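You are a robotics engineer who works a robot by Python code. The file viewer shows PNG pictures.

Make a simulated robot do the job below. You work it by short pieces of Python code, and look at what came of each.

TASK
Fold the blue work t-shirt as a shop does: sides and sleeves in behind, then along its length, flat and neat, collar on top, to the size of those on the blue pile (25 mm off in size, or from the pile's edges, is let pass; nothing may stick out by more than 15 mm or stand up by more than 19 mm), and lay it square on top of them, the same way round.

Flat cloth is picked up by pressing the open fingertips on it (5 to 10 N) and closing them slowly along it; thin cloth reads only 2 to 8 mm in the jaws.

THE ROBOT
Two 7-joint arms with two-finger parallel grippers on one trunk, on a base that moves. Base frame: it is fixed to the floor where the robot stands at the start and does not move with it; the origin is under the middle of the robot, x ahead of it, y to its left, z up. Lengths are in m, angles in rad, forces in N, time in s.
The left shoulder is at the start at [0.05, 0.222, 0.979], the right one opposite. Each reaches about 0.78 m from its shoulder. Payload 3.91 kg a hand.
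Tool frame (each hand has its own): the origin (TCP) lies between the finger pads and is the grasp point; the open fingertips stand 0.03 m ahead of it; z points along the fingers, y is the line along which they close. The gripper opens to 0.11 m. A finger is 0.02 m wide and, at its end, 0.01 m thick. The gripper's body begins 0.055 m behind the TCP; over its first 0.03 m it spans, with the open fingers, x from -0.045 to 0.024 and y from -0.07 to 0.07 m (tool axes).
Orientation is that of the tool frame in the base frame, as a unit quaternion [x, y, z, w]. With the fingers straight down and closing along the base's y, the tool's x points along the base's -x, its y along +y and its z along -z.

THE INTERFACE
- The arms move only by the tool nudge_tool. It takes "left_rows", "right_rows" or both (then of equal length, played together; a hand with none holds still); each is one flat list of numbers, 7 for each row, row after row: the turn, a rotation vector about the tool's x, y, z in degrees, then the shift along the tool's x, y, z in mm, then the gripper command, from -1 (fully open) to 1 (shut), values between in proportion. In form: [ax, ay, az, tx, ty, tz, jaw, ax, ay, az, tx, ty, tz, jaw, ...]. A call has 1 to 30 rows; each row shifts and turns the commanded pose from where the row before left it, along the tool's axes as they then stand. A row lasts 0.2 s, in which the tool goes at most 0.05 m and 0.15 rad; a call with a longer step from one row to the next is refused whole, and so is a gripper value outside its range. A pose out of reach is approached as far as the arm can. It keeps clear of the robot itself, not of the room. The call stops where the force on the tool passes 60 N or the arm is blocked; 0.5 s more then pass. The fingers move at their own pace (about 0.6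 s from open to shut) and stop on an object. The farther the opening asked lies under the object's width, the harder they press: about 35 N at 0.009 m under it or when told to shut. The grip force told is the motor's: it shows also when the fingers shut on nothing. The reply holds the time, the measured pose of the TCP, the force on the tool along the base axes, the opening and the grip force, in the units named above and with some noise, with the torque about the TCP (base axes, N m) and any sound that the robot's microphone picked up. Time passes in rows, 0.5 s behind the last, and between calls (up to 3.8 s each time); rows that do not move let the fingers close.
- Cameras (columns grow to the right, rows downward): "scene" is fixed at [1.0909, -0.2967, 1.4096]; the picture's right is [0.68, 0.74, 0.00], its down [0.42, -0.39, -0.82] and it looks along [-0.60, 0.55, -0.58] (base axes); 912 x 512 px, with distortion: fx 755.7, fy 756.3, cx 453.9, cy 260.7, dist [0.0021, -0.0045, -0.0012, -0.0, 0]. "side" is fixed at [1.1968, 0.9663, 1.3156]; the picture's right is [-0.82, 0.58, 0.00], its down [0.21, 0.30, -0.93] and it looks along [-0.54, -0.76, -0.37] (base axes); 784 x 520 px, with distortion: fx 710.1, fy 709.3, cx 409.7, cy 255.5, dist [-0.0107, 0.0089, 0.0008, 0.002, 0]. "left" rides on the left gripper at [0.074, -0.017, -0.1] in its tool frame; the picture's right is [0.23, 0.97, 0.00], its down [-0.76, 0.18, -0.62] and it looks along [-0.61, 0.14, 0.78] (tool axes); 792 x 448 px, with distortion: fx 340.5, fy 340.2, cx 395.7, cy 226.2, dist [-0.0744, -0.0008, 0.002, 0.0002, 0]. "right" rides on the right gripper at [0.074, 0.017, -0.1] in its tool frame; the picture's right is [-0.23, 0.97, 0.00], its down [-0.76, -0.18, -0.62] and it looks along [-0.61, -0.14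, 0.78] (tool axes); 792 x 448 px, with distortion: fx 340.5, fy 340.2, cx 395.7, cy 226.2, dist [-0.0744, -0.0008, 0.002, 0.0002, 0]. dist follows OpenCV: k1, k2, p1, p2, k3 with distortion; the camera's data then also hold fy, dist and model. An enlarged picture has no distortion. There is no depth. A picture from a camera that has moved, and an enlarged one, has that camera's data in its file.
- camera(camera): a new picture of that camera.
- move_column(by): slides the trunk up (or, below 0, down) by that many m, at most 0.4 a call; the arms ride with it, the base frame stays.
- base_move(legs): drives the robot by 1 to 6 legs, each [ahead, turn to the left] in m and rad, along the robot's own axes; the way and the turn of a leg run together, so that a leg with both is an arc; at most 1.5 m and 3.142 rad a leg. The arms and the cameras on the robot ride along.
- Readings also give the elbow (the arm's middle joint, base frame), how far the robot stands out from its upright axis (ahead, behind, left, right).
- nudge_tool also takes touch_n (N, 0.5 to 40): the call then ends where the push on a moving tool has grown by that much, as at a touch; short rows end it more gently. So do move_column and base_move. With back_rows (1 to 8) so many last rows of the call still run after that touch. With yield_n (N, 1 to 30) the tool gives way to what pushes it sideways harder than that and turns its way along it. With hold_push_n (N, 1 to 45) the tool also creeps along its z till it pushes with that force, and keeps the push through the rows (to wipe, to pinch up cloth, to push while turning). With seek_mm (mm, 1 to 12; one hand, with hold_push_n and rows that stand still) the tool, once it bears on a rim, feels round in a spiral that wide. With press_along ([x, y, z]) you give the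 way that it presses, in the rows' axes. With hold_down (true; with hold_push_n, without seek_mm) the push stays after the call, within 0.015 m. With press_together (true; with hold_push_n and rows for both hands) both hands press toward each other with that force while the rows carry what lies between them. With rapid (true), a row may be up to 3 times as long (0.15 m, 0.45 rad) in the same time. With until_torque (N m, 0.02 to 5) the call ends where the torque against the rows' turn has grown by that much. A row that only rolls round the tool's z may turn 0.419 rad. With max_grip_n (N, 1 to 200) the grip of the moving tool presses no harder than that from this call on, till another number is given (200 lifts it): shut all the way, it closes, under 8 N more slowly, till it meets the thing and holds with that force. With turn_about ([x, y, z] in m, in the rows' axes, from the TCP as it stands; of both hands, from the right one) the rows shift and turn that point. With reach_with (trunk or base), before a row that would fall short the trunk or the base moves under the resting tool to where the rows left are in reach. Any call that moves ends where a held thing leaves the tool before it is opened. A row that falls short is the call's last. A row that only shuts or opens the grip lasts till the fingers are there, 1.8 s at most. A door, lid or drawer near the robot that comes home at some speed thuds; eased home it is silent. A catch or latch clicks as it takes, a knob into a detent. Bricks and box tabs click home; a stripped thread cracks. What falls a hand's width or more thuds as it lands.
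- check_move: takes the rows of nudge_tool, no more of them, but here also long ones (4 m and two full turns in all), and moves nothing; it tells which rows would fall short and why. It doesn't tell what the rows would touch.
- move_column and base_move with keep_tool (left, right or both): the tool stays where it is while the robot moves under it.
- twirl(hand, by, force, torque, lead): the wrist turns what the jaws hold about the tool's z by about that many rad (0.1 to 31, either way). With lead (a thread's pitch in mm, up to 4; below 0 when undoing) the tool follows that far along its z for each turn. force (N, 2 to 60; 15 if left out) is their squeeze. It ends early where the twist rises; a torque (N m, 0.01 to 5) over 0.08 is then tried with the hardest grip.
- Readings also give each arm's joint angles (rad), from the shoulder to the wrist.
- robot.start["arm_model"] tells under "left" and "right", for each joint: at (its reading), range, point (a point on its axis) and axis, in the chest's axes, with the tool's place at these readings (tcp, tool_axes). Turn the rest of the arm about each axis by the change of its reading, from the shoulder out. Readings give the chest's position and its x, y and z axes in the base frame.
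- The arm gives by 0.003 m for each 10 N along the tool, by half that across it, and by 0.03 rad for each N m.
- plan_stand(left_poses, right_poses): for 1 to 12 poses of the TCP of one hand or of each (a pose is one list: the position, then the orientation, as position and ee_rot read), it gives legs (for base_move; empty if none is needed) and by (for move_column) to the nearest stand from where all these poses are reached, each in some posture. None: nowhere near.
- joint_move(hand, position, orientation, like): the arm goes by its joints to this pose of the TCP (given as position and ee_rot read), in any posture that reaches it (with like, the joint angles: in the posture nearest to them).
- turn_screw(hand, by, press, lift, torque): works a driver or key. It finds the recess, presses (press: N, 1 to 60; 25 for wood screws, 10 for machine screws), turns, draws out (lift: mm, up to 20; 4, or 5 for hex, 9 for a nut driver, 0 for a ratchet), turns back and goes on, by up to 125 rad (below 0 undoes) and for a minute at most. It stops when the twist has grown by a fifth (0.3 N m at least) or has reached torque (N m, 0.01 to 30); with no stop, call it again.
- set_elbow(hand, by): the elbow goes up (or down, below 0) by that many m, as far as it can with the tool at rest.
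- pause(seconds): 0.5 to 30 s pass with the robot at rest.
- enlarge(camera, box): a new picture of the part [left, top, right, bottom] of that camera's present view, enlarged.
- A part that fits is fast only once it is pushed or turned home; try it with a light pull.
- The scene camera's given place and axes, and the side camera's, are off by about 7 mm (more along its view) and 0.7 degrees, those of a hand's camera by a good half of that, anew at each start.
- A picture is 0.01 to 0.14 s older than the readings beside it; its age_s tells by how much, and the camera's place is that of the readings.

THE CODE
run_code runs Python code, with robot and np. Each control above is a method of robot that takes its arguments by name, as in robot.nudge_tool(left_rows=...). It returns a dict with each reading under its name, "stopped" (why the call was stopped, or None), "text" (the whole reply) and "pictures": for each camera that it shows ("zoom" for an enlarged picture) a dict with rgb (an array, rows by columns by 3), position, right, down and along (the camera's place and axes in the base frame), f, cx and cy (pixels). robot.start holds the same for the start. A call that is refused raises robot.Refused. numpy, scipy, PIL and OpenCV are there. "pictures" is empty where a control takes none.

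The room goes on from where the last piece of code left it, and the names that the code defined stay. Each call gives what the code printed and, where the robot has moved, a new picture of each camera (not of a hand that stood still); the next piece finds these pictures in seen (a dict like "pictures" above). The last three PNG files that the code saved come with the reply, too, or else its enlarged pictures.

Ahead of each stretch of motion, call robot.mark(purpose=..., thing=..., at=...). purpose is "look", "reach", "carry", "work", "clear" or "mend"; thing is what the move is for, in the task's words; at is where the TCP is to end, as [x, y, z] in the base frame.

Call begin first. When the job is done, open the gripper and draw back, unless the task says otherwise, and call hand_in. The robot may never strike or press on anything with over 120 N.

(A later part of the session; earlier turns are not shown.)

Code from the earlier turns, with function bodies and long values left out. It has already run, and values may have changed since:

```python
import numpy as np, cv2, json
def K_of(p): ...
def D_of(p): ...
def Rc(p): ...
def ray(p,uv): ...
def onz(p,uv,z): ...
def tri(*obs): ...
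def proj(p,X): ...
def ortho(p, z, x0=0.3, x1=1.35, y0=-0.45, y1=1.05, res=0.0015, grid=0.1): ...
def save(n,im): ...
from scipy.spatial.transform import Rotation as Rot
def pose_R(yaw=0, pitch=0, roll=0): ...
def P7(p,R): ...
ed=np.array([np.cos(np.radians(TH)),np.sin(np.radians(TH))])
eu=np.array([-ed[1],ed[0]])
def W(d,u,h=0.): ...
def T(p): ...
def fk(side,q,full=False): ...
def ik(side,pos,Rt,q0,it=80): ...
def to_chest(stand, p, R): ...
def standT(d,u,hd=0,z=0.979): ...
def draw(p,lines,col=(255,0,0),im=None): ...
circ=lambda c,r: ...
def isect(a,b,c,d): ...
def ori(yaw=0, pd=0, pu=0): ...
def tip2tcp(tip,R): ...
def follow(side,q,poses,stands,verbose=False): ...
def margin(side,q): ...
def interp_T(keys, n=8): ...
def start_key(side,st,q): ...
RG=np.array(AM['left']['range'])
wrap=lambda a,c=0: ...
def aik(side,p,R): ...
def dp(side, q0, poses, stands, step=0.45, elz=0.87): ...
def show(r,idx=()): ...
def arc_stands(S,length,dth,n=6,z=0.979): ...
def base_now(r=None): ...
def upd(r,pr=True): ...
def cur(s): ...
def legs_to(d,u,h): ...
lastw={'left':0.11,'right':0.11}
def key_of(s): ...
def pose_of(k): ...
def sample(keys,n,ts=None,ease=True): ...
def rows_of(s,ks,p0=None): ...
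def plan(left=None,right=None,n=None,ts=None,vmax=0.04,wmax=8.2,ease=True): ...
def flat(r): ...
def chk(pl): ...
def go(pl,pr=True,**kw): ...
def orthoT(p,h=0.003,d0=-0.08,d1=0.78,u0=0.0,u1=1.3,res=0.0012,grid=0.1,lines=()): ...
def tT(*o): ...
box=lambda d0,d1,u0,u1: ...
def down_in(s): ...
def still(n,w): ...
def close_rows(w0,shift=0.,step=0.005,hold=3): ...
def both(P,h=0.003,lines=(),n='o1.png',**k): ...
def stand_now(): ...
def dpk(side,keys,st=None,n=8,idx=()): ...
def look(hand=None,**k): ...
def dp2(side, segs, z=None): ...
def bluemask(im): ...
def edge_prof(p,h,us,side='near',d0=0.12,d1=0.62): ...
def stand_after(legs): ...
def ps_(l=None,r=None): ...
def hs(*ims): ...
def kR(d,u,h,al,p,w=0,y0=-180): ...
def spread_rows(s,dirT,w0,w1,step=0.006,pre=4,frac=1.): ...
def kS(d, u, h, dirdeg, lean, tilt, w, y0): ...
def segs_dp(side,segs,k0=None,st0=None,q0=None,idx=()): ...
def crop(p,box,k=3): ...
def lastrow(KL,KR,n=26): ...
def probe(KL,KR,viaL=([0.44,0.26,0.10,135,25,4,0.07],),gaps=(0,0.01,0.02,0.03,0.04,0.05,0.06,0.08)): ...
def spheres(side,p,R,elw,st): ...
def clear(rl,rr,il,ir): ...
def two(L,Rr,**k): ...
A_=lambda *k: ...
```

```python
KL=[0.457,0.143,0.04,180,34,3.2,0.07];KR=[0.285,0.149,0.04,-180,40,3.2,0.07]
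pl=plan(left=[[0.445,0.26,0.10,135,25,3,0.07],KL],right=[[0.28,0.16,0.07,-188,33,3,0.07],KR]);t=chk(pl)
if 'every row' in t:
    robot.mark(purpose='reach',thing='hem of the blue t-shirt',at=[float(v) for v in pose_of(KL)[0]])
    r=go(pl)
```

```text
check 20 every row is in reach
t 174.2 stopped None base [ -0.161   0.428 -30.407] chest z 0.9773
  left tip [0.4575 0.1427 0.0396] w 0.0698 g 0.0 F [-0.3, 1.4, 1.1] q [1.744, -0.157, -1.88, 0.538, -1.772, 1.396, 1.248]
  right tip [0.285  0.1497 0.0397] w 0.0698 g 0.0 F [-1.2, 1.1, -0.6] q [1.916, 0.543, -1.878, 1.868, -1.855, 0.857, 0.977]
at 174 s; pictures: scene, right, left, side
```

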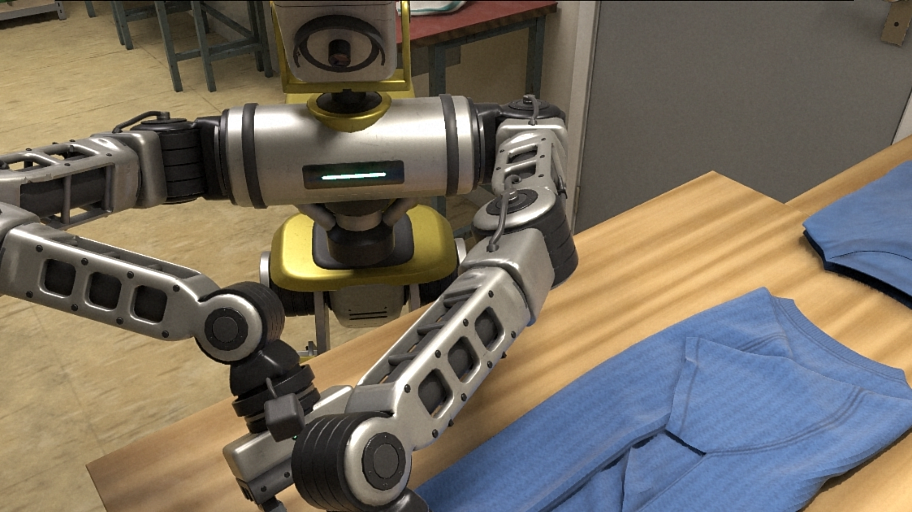

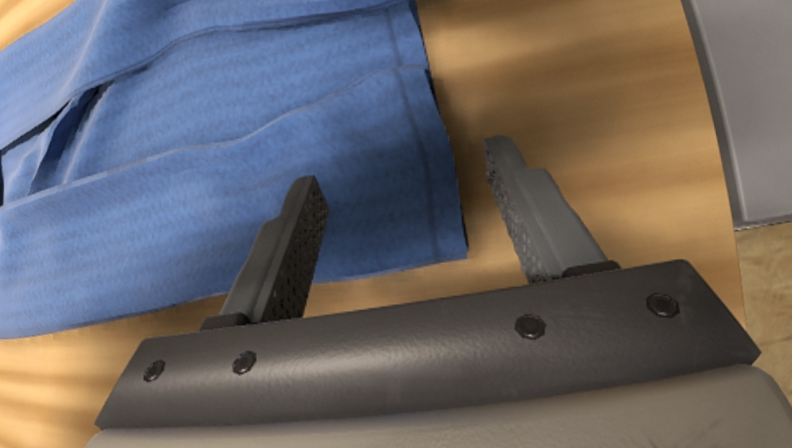

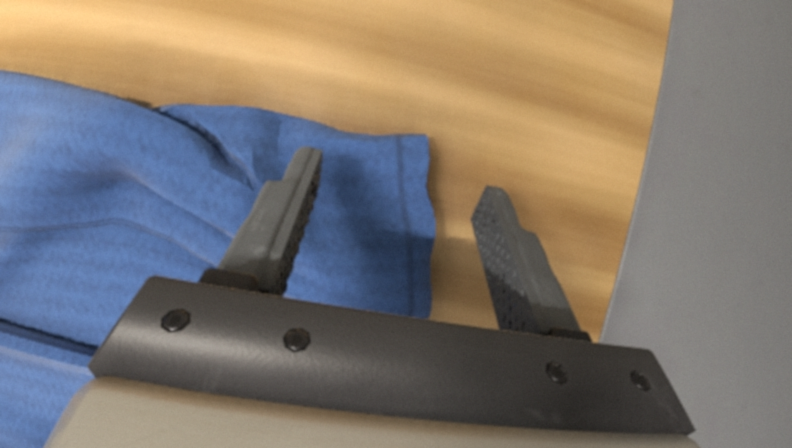

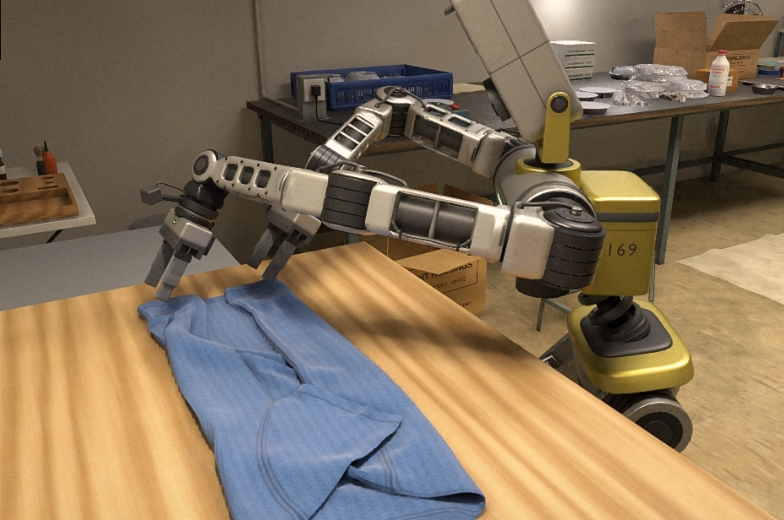

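```python
Q1=look(['left','right'])
kw=dict(d0=0.2,d1=0.53,u0=0.06,u1=0.36,res=0.0005,grid=0.02)
save('a.png',np.hstack([orthoT(Q1['left'],0.004,**kw),orthoT(Q1['right'],0.004,**kw),orthoT(Q1['side'],0.004,**kw)]))
z=robot.enlarge(camera='side',box=[120,255,320,365])['pictures']['zoom'];save('b.png',z['rgb'])
```

```text
at 174 s; pictures: a.png, b.png
```

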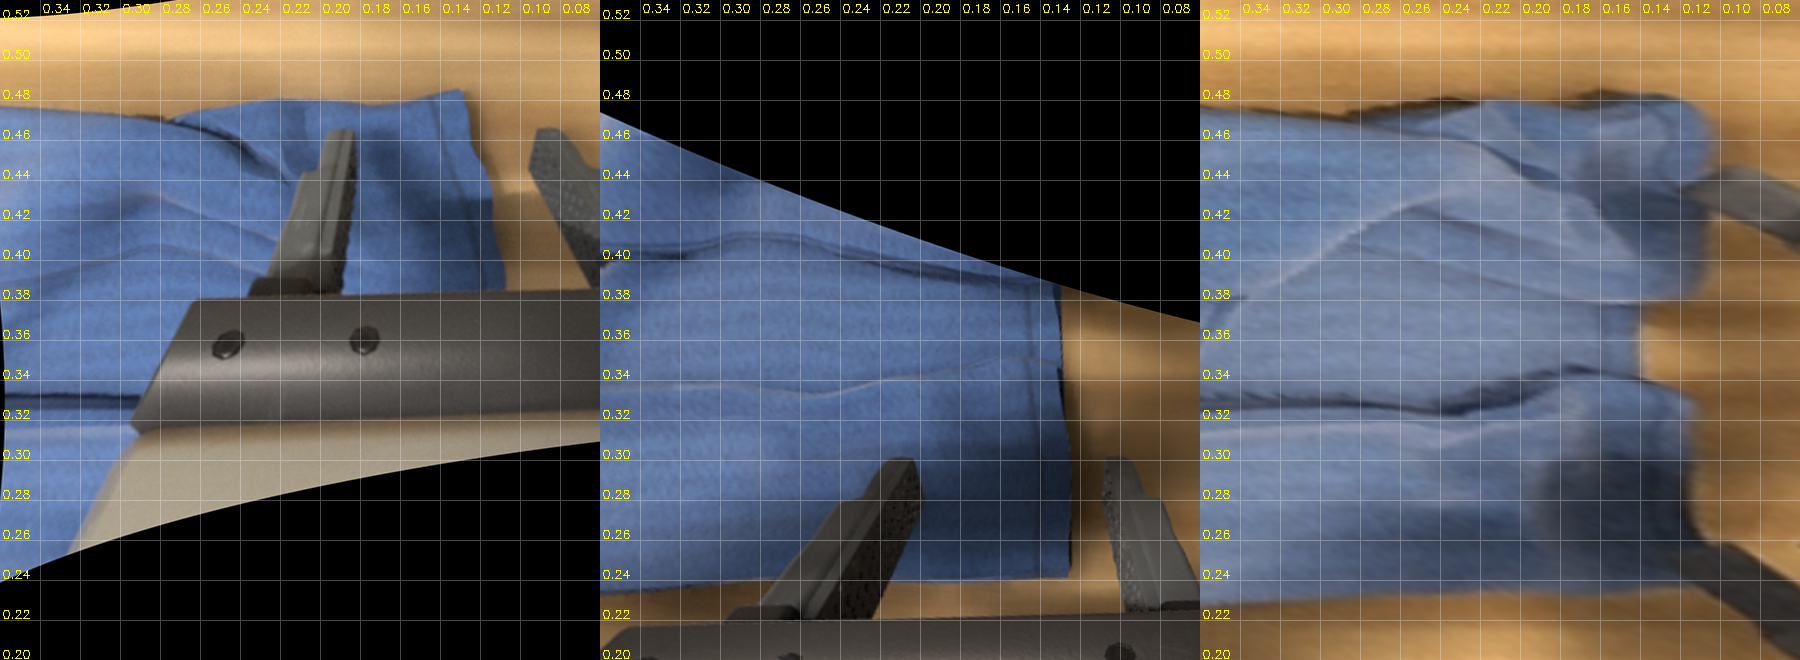

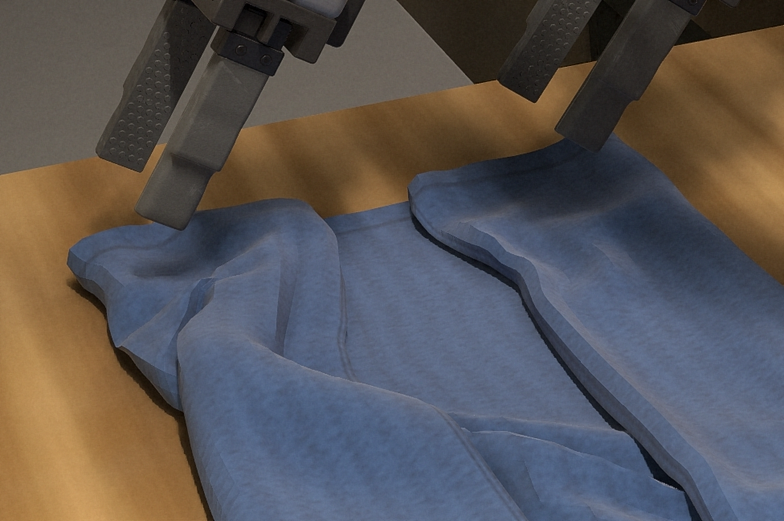

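```python
KL=[0.457,0.144,0.0105,180,34,3.2,0.07];KR=[0.285,0.146,0.011,-180,40,3.2,0.07]
pl=plan(left=[KL],right=[KR],n=4);chk(pl)
robot.mark(purpose='reach',thing='hem of the blue t-shirt',at=[float(v) for v in pose_of(KL)[0]])
r=go(pl)
pa=(np.array(down_in('left'))+np.array(down_in('right')));pa=[float(v) for v in pa/np.linalg.norm(pa)];print(pa)
def close_h(s,w0,dirT,frac=1.,step=0.005,hold=3,pre=0):
    # close slowly; the TCP shifts level along dirT by frac*half the closing
    R=cur(s)[1];v=R.T@np.r_[dirT[0]*ed+dirT[1]*eu,0]
    ws=list(np.arange(w0-step,0.010,-step))+[0.0];rows=[[0,0,0,0,0,0,1-w0/0.055]]*pre;prev=w0
    for w in ws:
        rows.append([0,0,0,*(v*frac*1000*(prev-max(w,0.007))/2),1-w/0.055]);prev=max(w,0.007)
    return flat(rows+[[0,0,0,0,0,0,1]]*hold)
robot.mark(purpose='work',thing='hem of the blue t-shirt',at=[float(v) for v in pose_of([0.457,0.176,0.008,180,34,3.2])[0]])
r=upd(robot.nudge_tool(left_rows=still(4,0.07),right_rows=still(4,0.07),hold_push_n=8,press_along=pa))
```

```text
check 4 every row is in reach
t 175.3 stopped None base [ -0.161   0.428 -30.407] chest z 0.978
  left tip [0.4573 0.1438 0.0114] w 0.0698 g 0.1 F [-1.4, 0.5, 2.0] q [1.702, -0.138, -1.899, 0.583, -1.794, 1.358, 1.297]
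  right tip [0.285  0.1455 0.0111] w 0.0698 g 0.0 F [0.0, 2.2, 0.3] q [1.871, 0.543, -1.925, 1.876, -1.955, 0.81, 1.031]
[-0.6028782172339567, 0.05113647351870448, 0.7961927632557815]
t 176.4 stopped None base [ -0.161   0.428 -30.407] chest z 0.9782
  left tip [0.4564 0.1441 0.007 ] w 0.0698 g 0.1 F [-0.1, 1.7, 4.3] q [1.693, -0.14, -1.908, 0.59, -1.805, 1.353, 1.318]
  right tip [0.285  0.1458 0.0077] w 0.0698 g 0.2 F [-3.5, 2.8, 8.8] q [1.857, 0.545, -1.925, 1.876, -1.979, 0.803, 1.044]
at 176 s; pictures: scene, right, left, side
```

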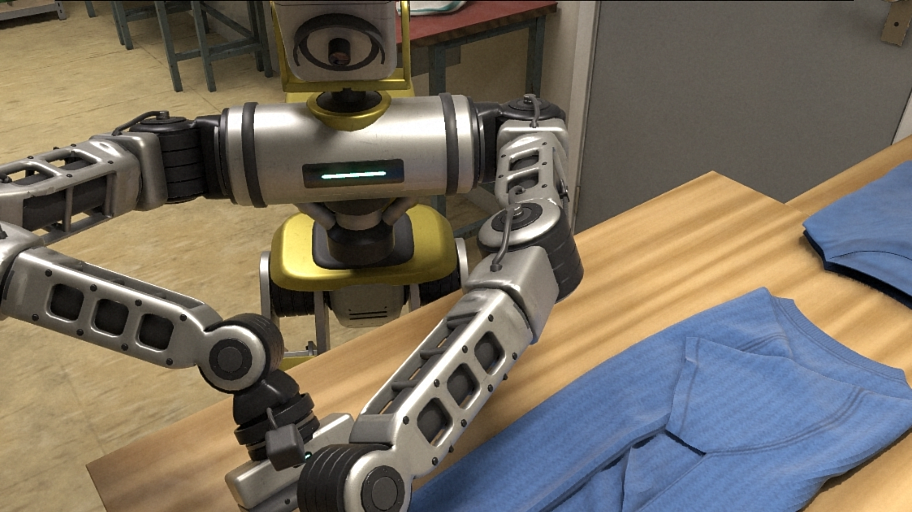

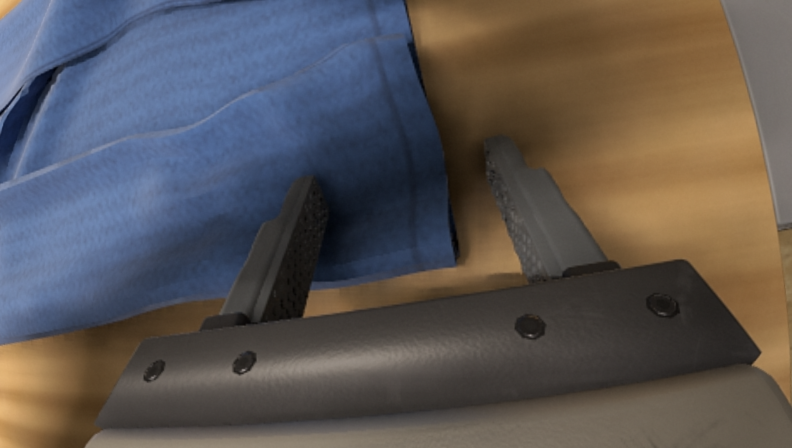

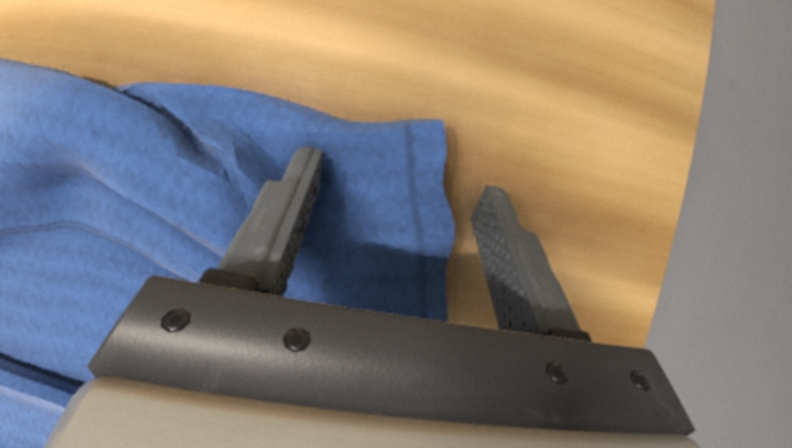

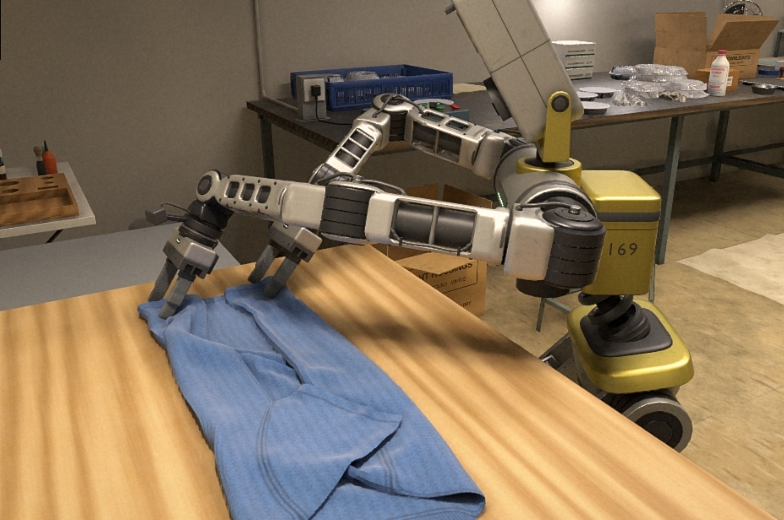

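```python
r=upd(robot.nudge_tool(left_rows=close_h('left',0.07,(0,1),pre=3),right_rows=close_h('right',0.07,(0,1),pre=3),hold_push_n=8,press_along=pa))
lastw['left']=lastw['right']=0
z=robot.enlarge(camera='side',box=[120,255,320,365])['pictures']['zoom'];save('b.png',z['rgb'])
```

```text
t 180.2 stopped None base [ -0.161   0.428 -30.407] chest z 0.978
  left tip [0.4558 0.1733 0.0083] w 0.0081 g 11.1 F [-1.3, -1.5, 8.1] q [1.747, 0.03, -1.916, 0.885, -1.826, 1.36, 1.436]
  right tip [0.2863 0.1743 0.0089] w 0.0081 g 10.0 F [0.1, -3.9, 8.1] q [1.847, 0.478, -1.899, 1.897, -2.039, 0.86, 1.147]
at 180 s; pictures: scene, right, left, side, b.png
```

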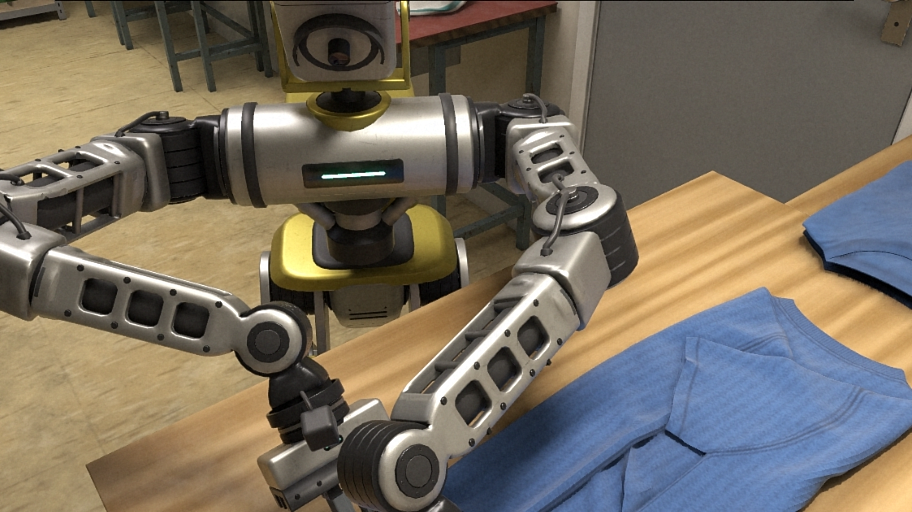

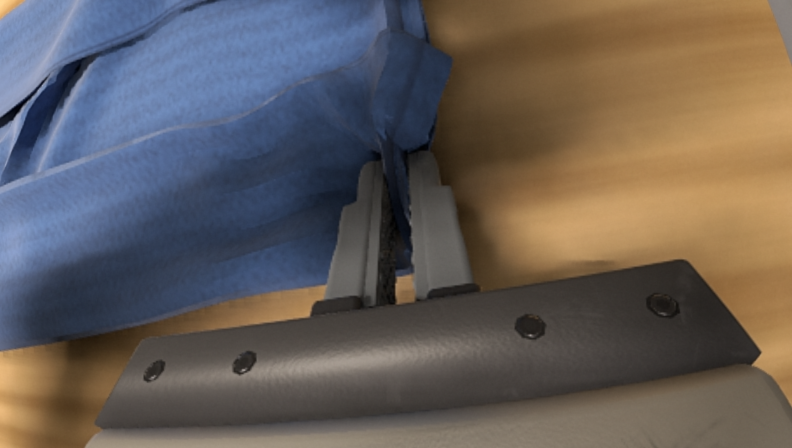

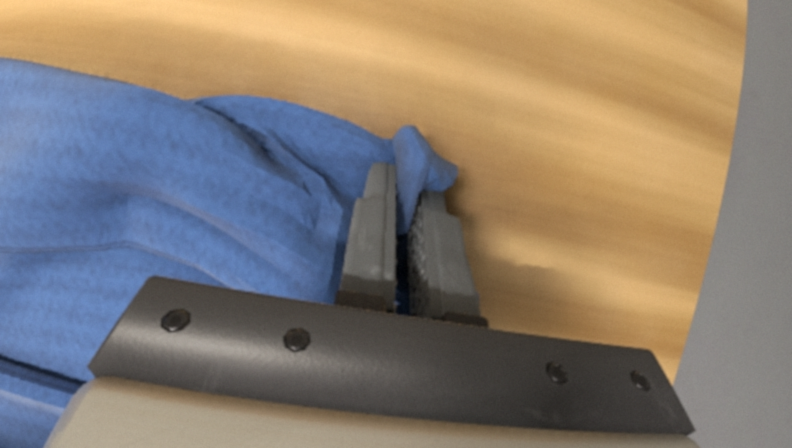

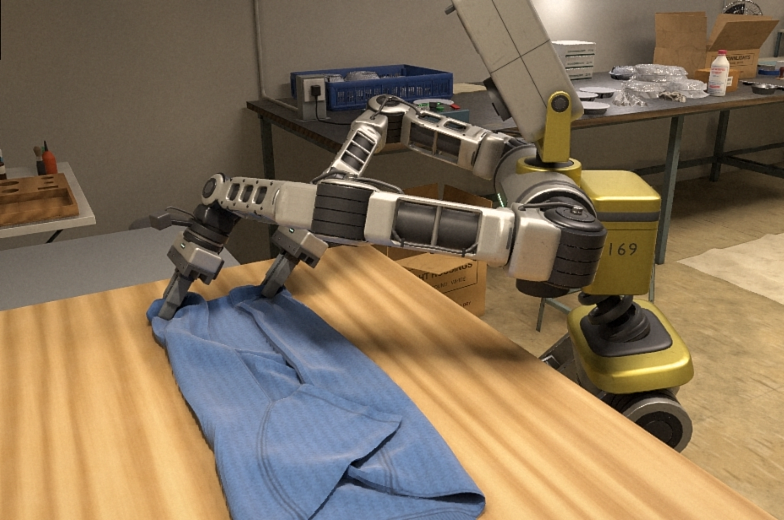

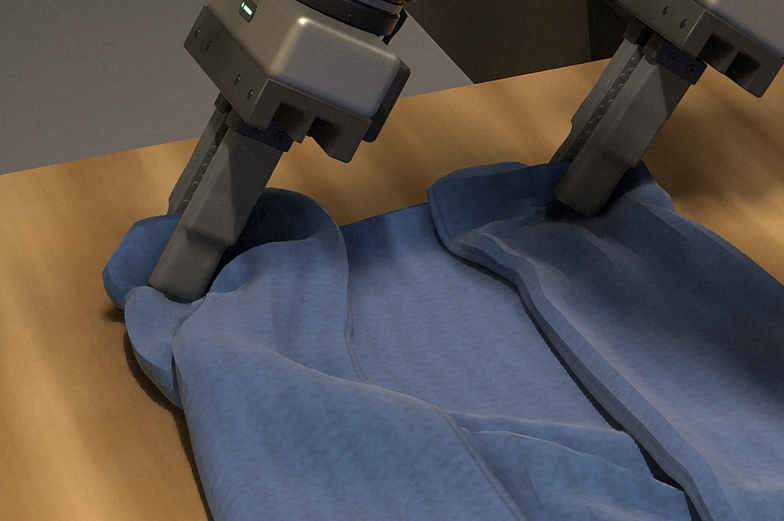

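```python
L=[[0.456,0.195,0.045,180,34,2,0],[0.457,0.29,0.13,180,37,-2,0],[0.458,0.38,0.19,180,40,-4,0],[0.458,0.46,0.207,180,41,-5,0]]
Rr=[[0.285,0.195,0.045,-180,40,4,0],[0.285,0.29,0.13,-180,42,8,0],[0.286,0.38,0.19,-180,44,10,0],[0.286,0.46,0.207,-180,44,12,0]]
pl=plan(left=L,right=Rr,ts=[0,0.15,0.5,0.8,1],n=20);t=chk(pl)
if 'every row' in t:
    robot.mark(purpose='work',thing='fold the blue t-shirt along its length',at=[float(v) for v in pose_of(L[-1])[0]])
    r=go(pl)
```

```text
check 20 every row is in reach
t 184.7 stopped None base [ -0.161   0.428 -30.407] chest z 0.9774
  left tip [0.4578 0.4605 0.2044] w 0.0077 g 9.4 F [-2.3, 1.5, 1.0] q [2.283, 1.03, -1.81, 1.82, -1.791, 1.564, 1.246]
  right tip [0.2854 0.4609 0.2034] w 0.0071 g 6.0 F [0.3, 0.4, -1.1] q [2.199, -0.192, -1.491, 1.487, -1.613, 1.115, 1.332]
at 185 s; pictures: scene, right, left, side
```

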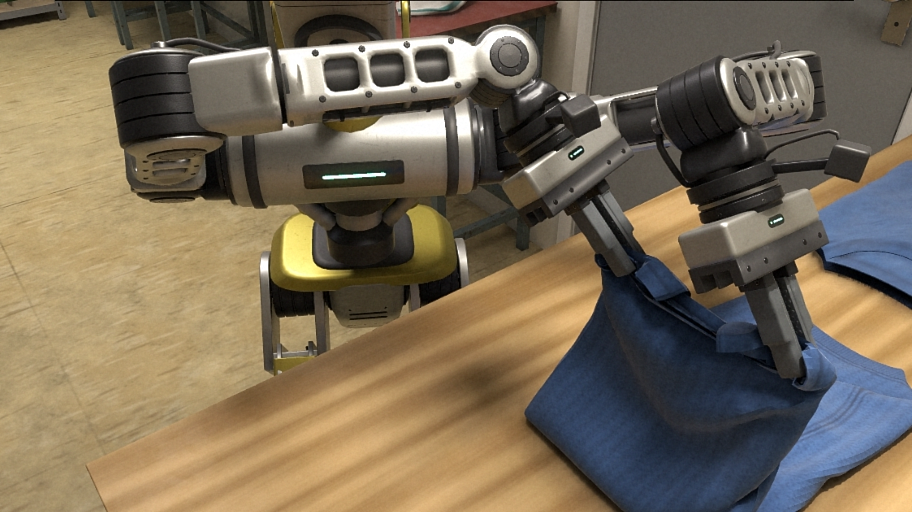

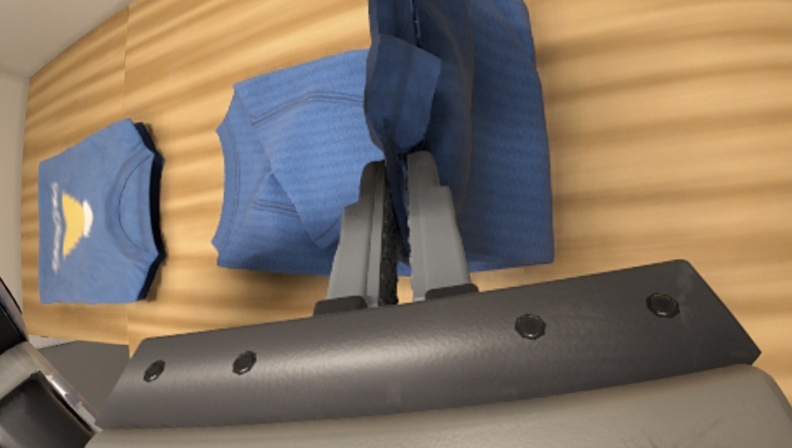

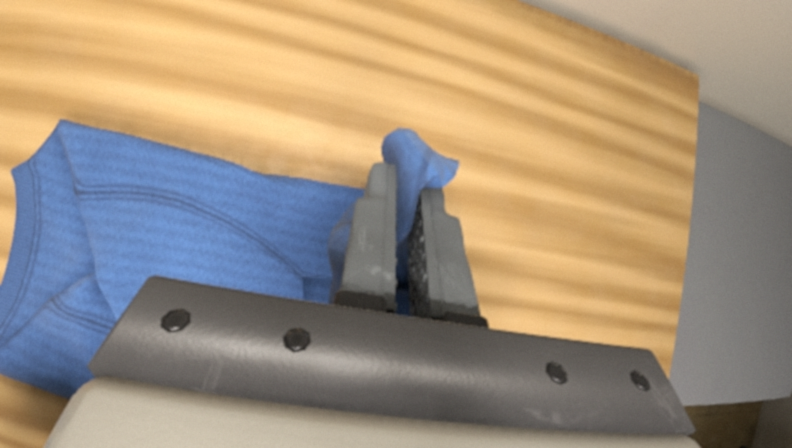

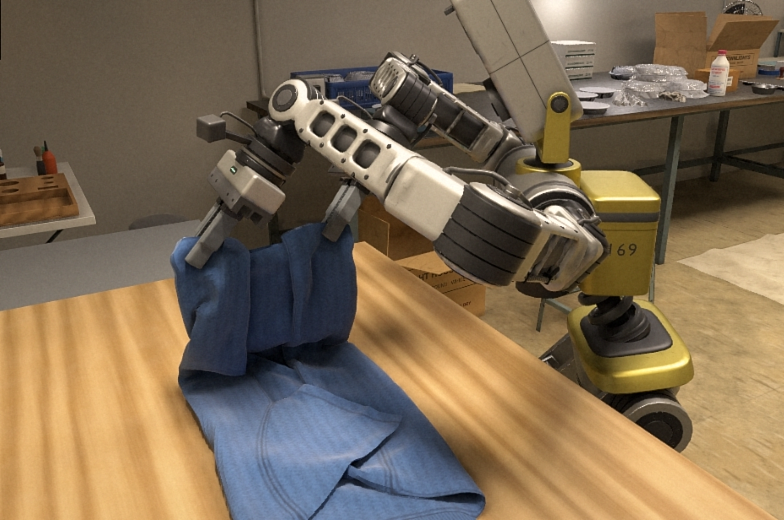

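```python
Q2=look(['left','right'])
zp2=robot.enlarge(camera='right',box=[10,100,190,320])['pictures']['zoom'];save('b.png',zp2['rgb'])
kw=dict(d0=0.12,d1=0.56,u0=0.3,u1=1.35,res=0.0007,grid=0.05)
save('a.png',np.vstack([orthoT(Q2['right'],0.01,**kw),orthoT(Q2['right'],0.037,**kw)]))
print(T(Q2['right']['position']).round(3))
```

```text
[0.253 0.414 0.342]
at 186 s; pictures: b.png, a.png
```

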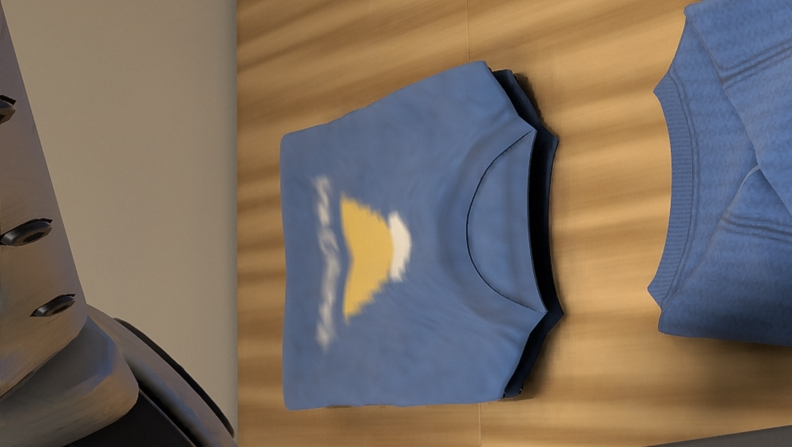

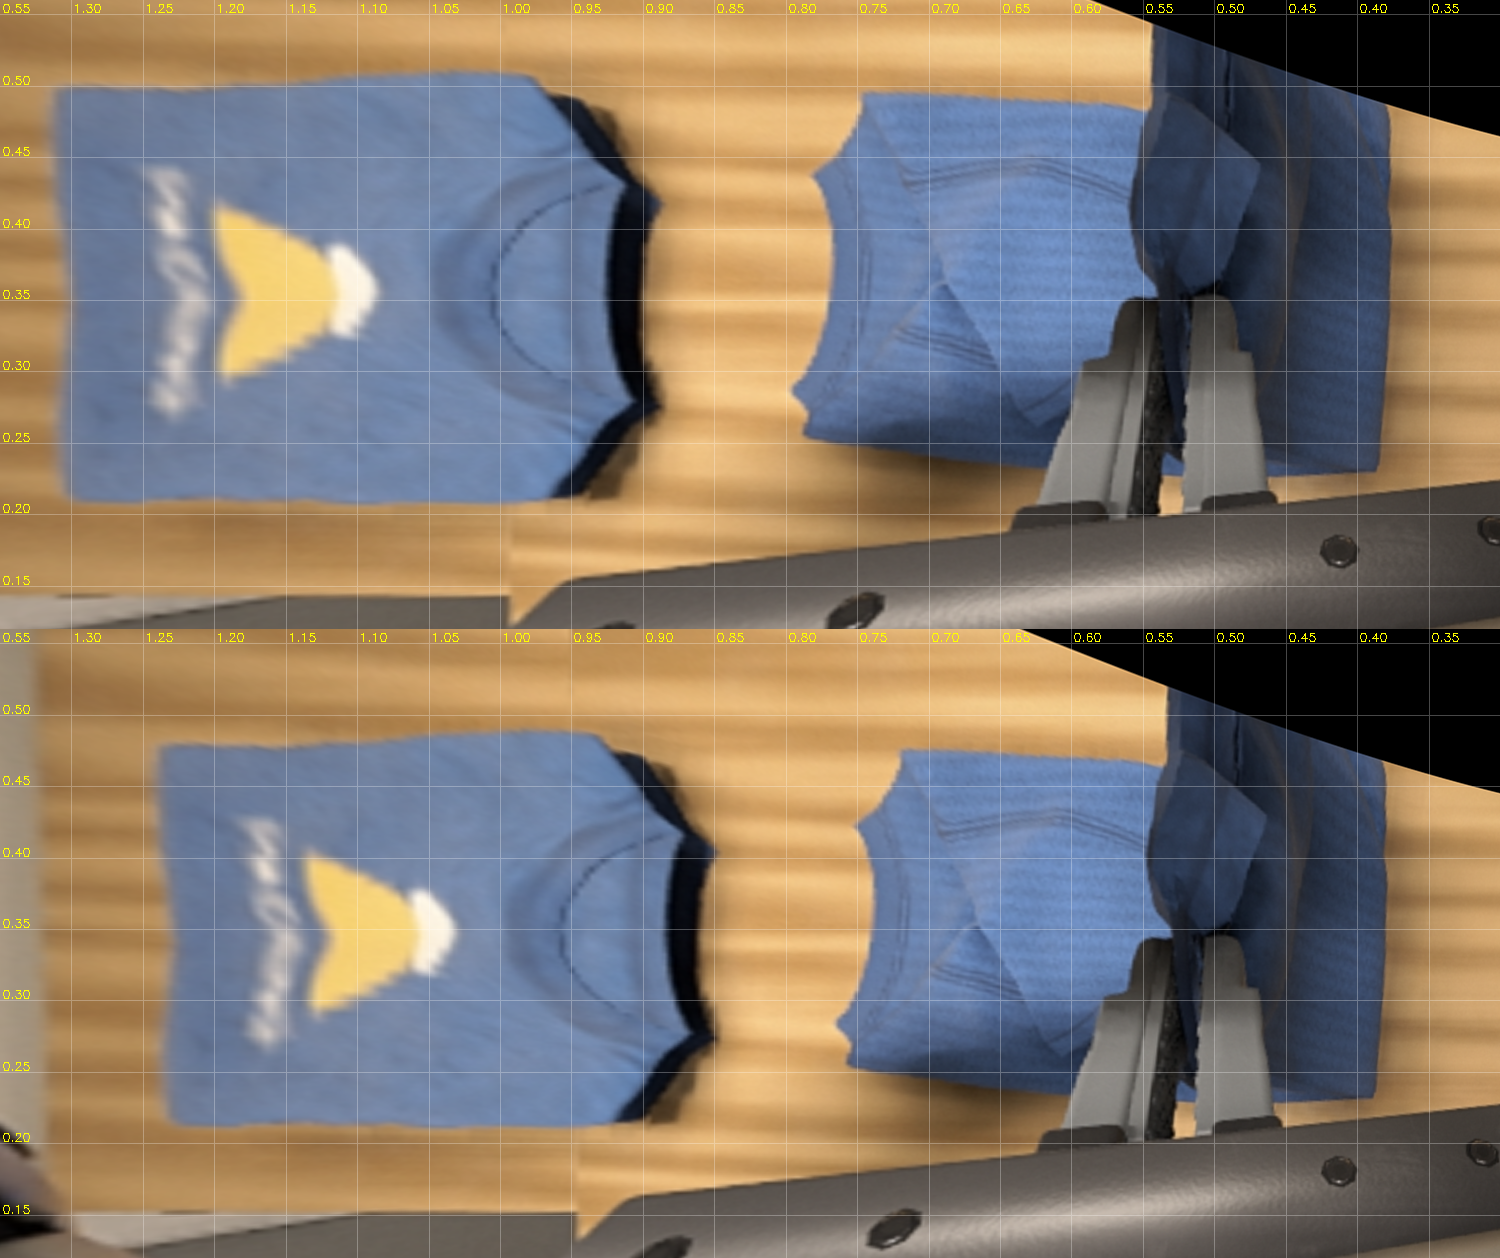

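```python
hb=base_now()[2]
for h2 in(4,9,14):
    print(h2)
    L=[('keep',(0,(h2-hb)/2)),('keep',(0,(h2-hb)/2)),A_([0.459,0.58,0.105,180,36,-5]),A_([0.462,0.69,0.02,180,30,-5]),A_([0.462,0.75,0.01,180,30,3])]
    Rr=[('keep',(0,(h2-hb)/2)),('keep',(0,(h2-hb)/2)),A_([0.287,0.58,0.105,-180,40,12]),A_([0.29,0.69,0.02,-180,36,12]),A_([0.29,0.75,0.01,-180,36,12])]
    a,b_=two(L,Rr)
    if b_['ok'] and a['ok']: print('     qR end',b_['q'][-7].round(2),'el',b_['el'][-7].round(2),'qL',a['q'][-7].round(2),a['el'][-7].round(2),'qL turn',a['q'][15].round(2))
print(RG)
```

```text
4
L True 0.55 0.513 0.399 (i0/34 j3) | R False 28 none 0.516
9
L True 0.41 0.531 0.4 (i15/34 j2) | R False 31 none 0.527
14
L True 0.27 0.548 0.401 (i15/34 j2) | R True 0.01 0.53 0.33 (i33/34 j2)
     clr (0.007, 'wrist-cam') (0.007, 'wrist-cam') (0.015, 'wrist-cam') (0.025, 'wrist-cam') (-0.006, 'fore-wrist')
     qR end [ 1.6  -0.17 -1.54  1.38 -2.21  1.53  1.8 ] el [ 0.34 -0.15  0.01] qL [ 1.69  0.39 -1.67  1.09 -1.61  1.06  0.49] [0.33 0.32 0.03] qL turn [ 1.99 -0.13 -1.55  0.87 -1.69  1.25  0.83]
[[-1.15192  2.96706]
 [-0.40143  2.56563]
 [-2.56563  2.56563]
 [ 0.03491  2.51327]
 [-2.86234  2.86234]
 [-2.00713  2.00713]
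 [-3.00197  3.00197]]
at 186 s; pictures: none, as the robot has not moved
```

```python
robot.mark(purpose='work',thing='fold the blue t-shirt along its length',at=[float(v) for v in pose_of([0.462,0.68,0.022,180,32,-4])[0]])
r=upd(robot.base_move(legs=[[0,float(np.radians(16-base_now()[2]))]],keep_tool='both'))
L=[[0.459,0.55,0.125,180,37,-5,0],[0.461,0.63,0.055,180,33,-5,0],[0.462,0.68,0.028,180,31,-5,0]]
Rr=[[0.287,0.55,0.125,-180,41,10,0],[0.289,0.63,0.055,-180,38,8,0],[0.29,0.685,0.028,-180,37,8,0]]
pl=plan(left=L,right=Rr,ts=[0,0.38,0.76,1],n=16);t=chk(pl)
```

```text
t 193.2 stopped None base [-0.156  0.428 15.659] chest z 0.9781
  left tip [0.4585 0.4557 0.204 ] w 0.0077 g 9.4 F [-2.3, 1.5, 1.5] q [2.011, -0.188, -1.59, 0.812, -1.625, 1.22, 0.792]
  right tip [0.2864 0.4574 0.2038] w 0.0071 g 5.4 F [0.8, 0.4, -2.2] q [2.361, 0.6, -1.705, 2.112, -1.637, 1.461, 1.794]
check 16 every row is in reach
at 193 s; pictures: scene, right, left, side
```

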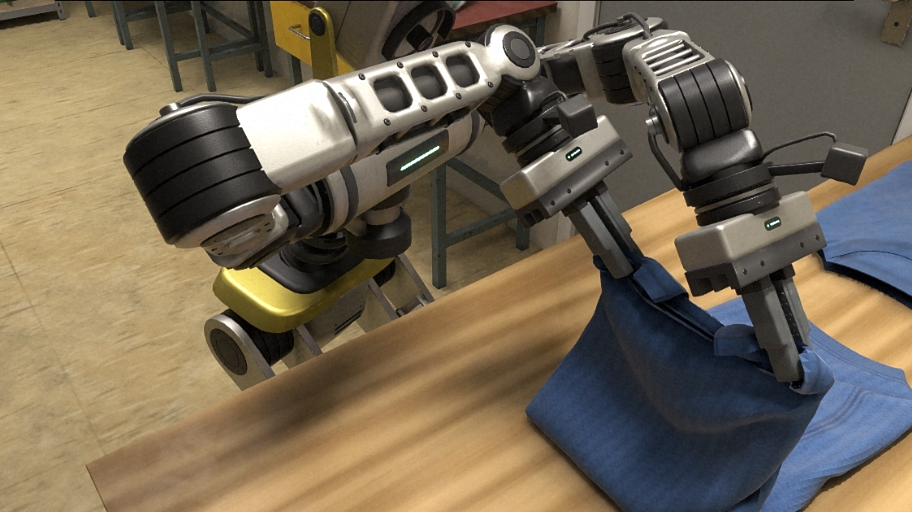

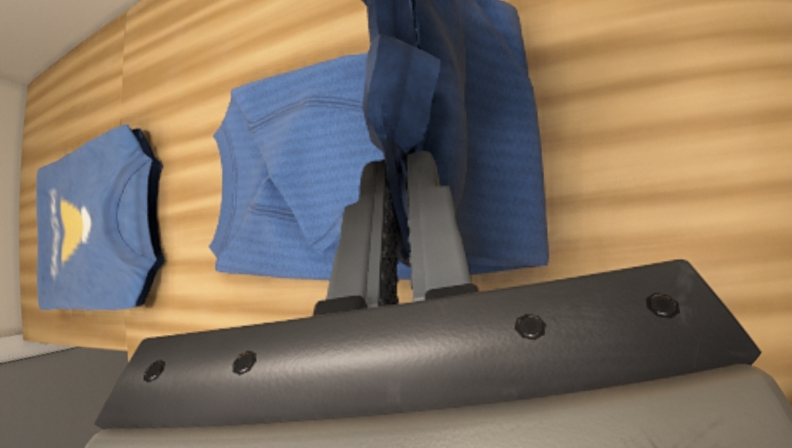

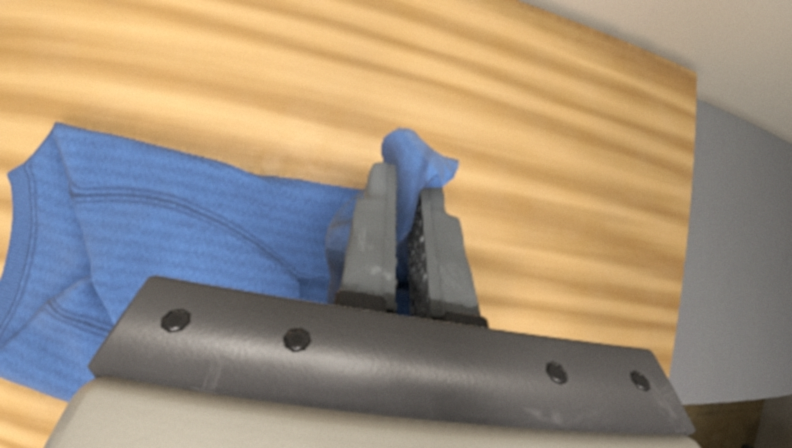

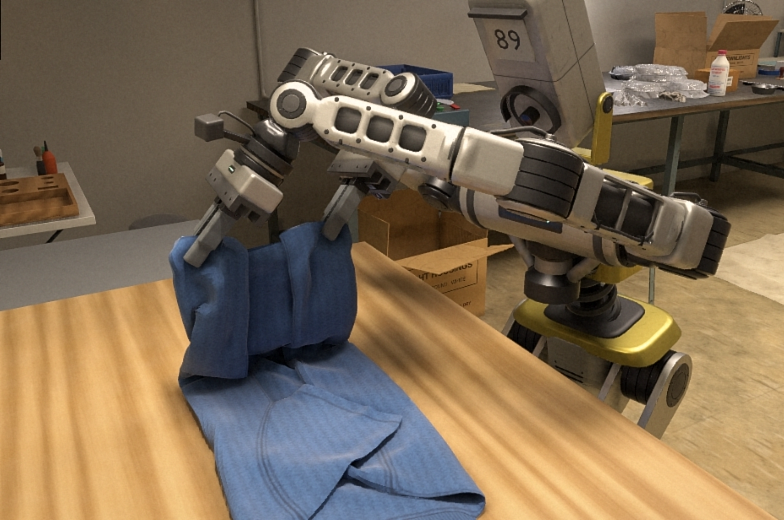

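```python
L=[[0.459,0.55,0.145,180,37,-5,0],[0.461,0.63,0.075,180,33,-5,0],[0.462,0.68,0.03,180,31,-5,0]]
Rr=[[0.287,0.552,0.145,-180,41,10,0],[0.289,0.633,0.075,-180,38,8,0],[0.29,0.685,0.03,-180,37,8,0]]
pl=plan(left=L,right=Rr,ts=[0,0.36,0.74,1],n=16);t=chk(pl)
if 'every row' in t: r=go(pl)
```

```text
check 16 every row is in reach
t 197.0 stopped None base [-0.156  0.428 15.659] chest z 0.9781
  left tip [0.4613 0.6798 0.0298] w 0.0081 g 9.8 F [-2.0, 0.3, 0.7] q [1.7, 0.344, -1.669, 1.087, -1.627, 1.058, 0.517]
  right tip [0.2904 0.6848 0.0298] w 0.0071 g 6.4 F [-1.3, -1.2, -0.8] q [1.943, -0.218, -1.881, 1.361, -1.799, 1.318, 1.92]
at 197 s; pictures: scene, right, left, side
```

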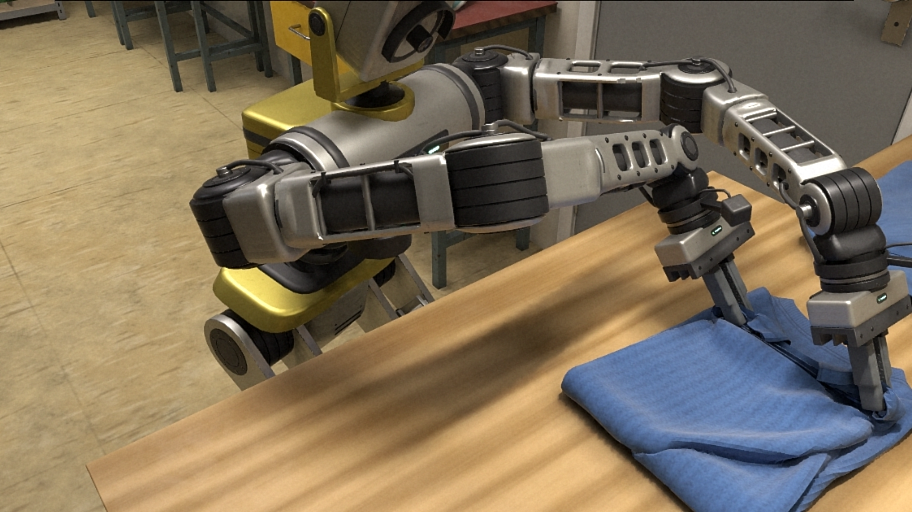

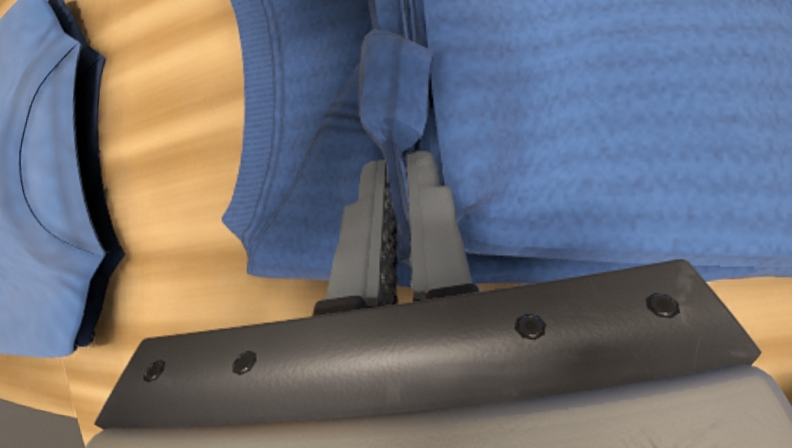

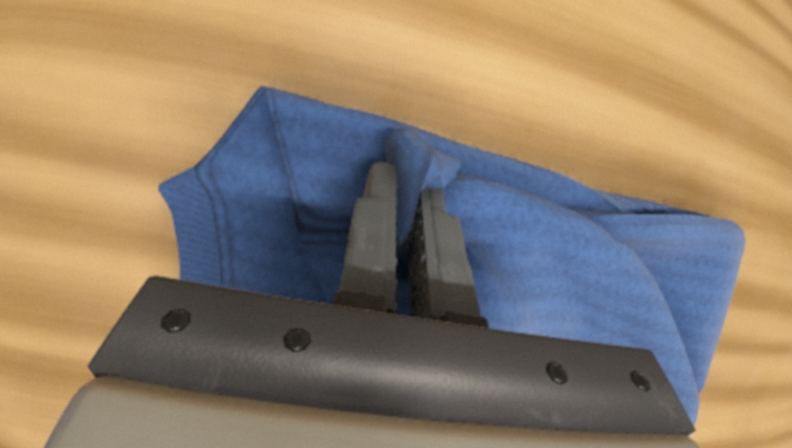

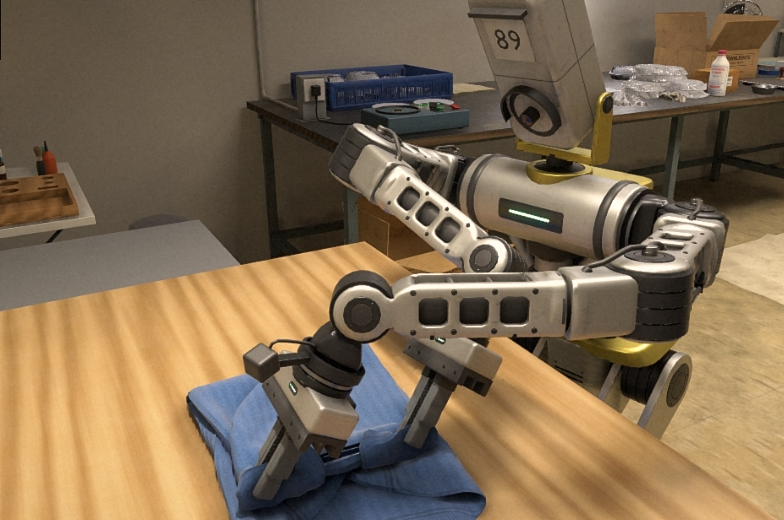

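```python
Q3=look(['left','right'])
kw=dict(d0=0.18,d1=0.54,u0=0.36,u1=0.86,res=0.0006,grid=0.05)
save('a.png',np.vstack([np.hstack([orthoT(Q3['scene'],0.012,**kw),orthoT(Q3['side'],0.012,**kw)]),np.hstack([orthoT(Q3['left'],0.012,**kw),orthoT(Q3['right'],0.012,**kw)])]))
z=robot.enlarge(camera='scene',box=[540,270,912,512])['pictures']['zoom'];save('b.png',z['rgb'])
z=robot.enlarge(camera='side',box=[170,330,500,520])['pictures']['zoom'];save('c.png',z['rgb'])
```

```text
at 197 s; pictures: a.png, b.png, c.png
```

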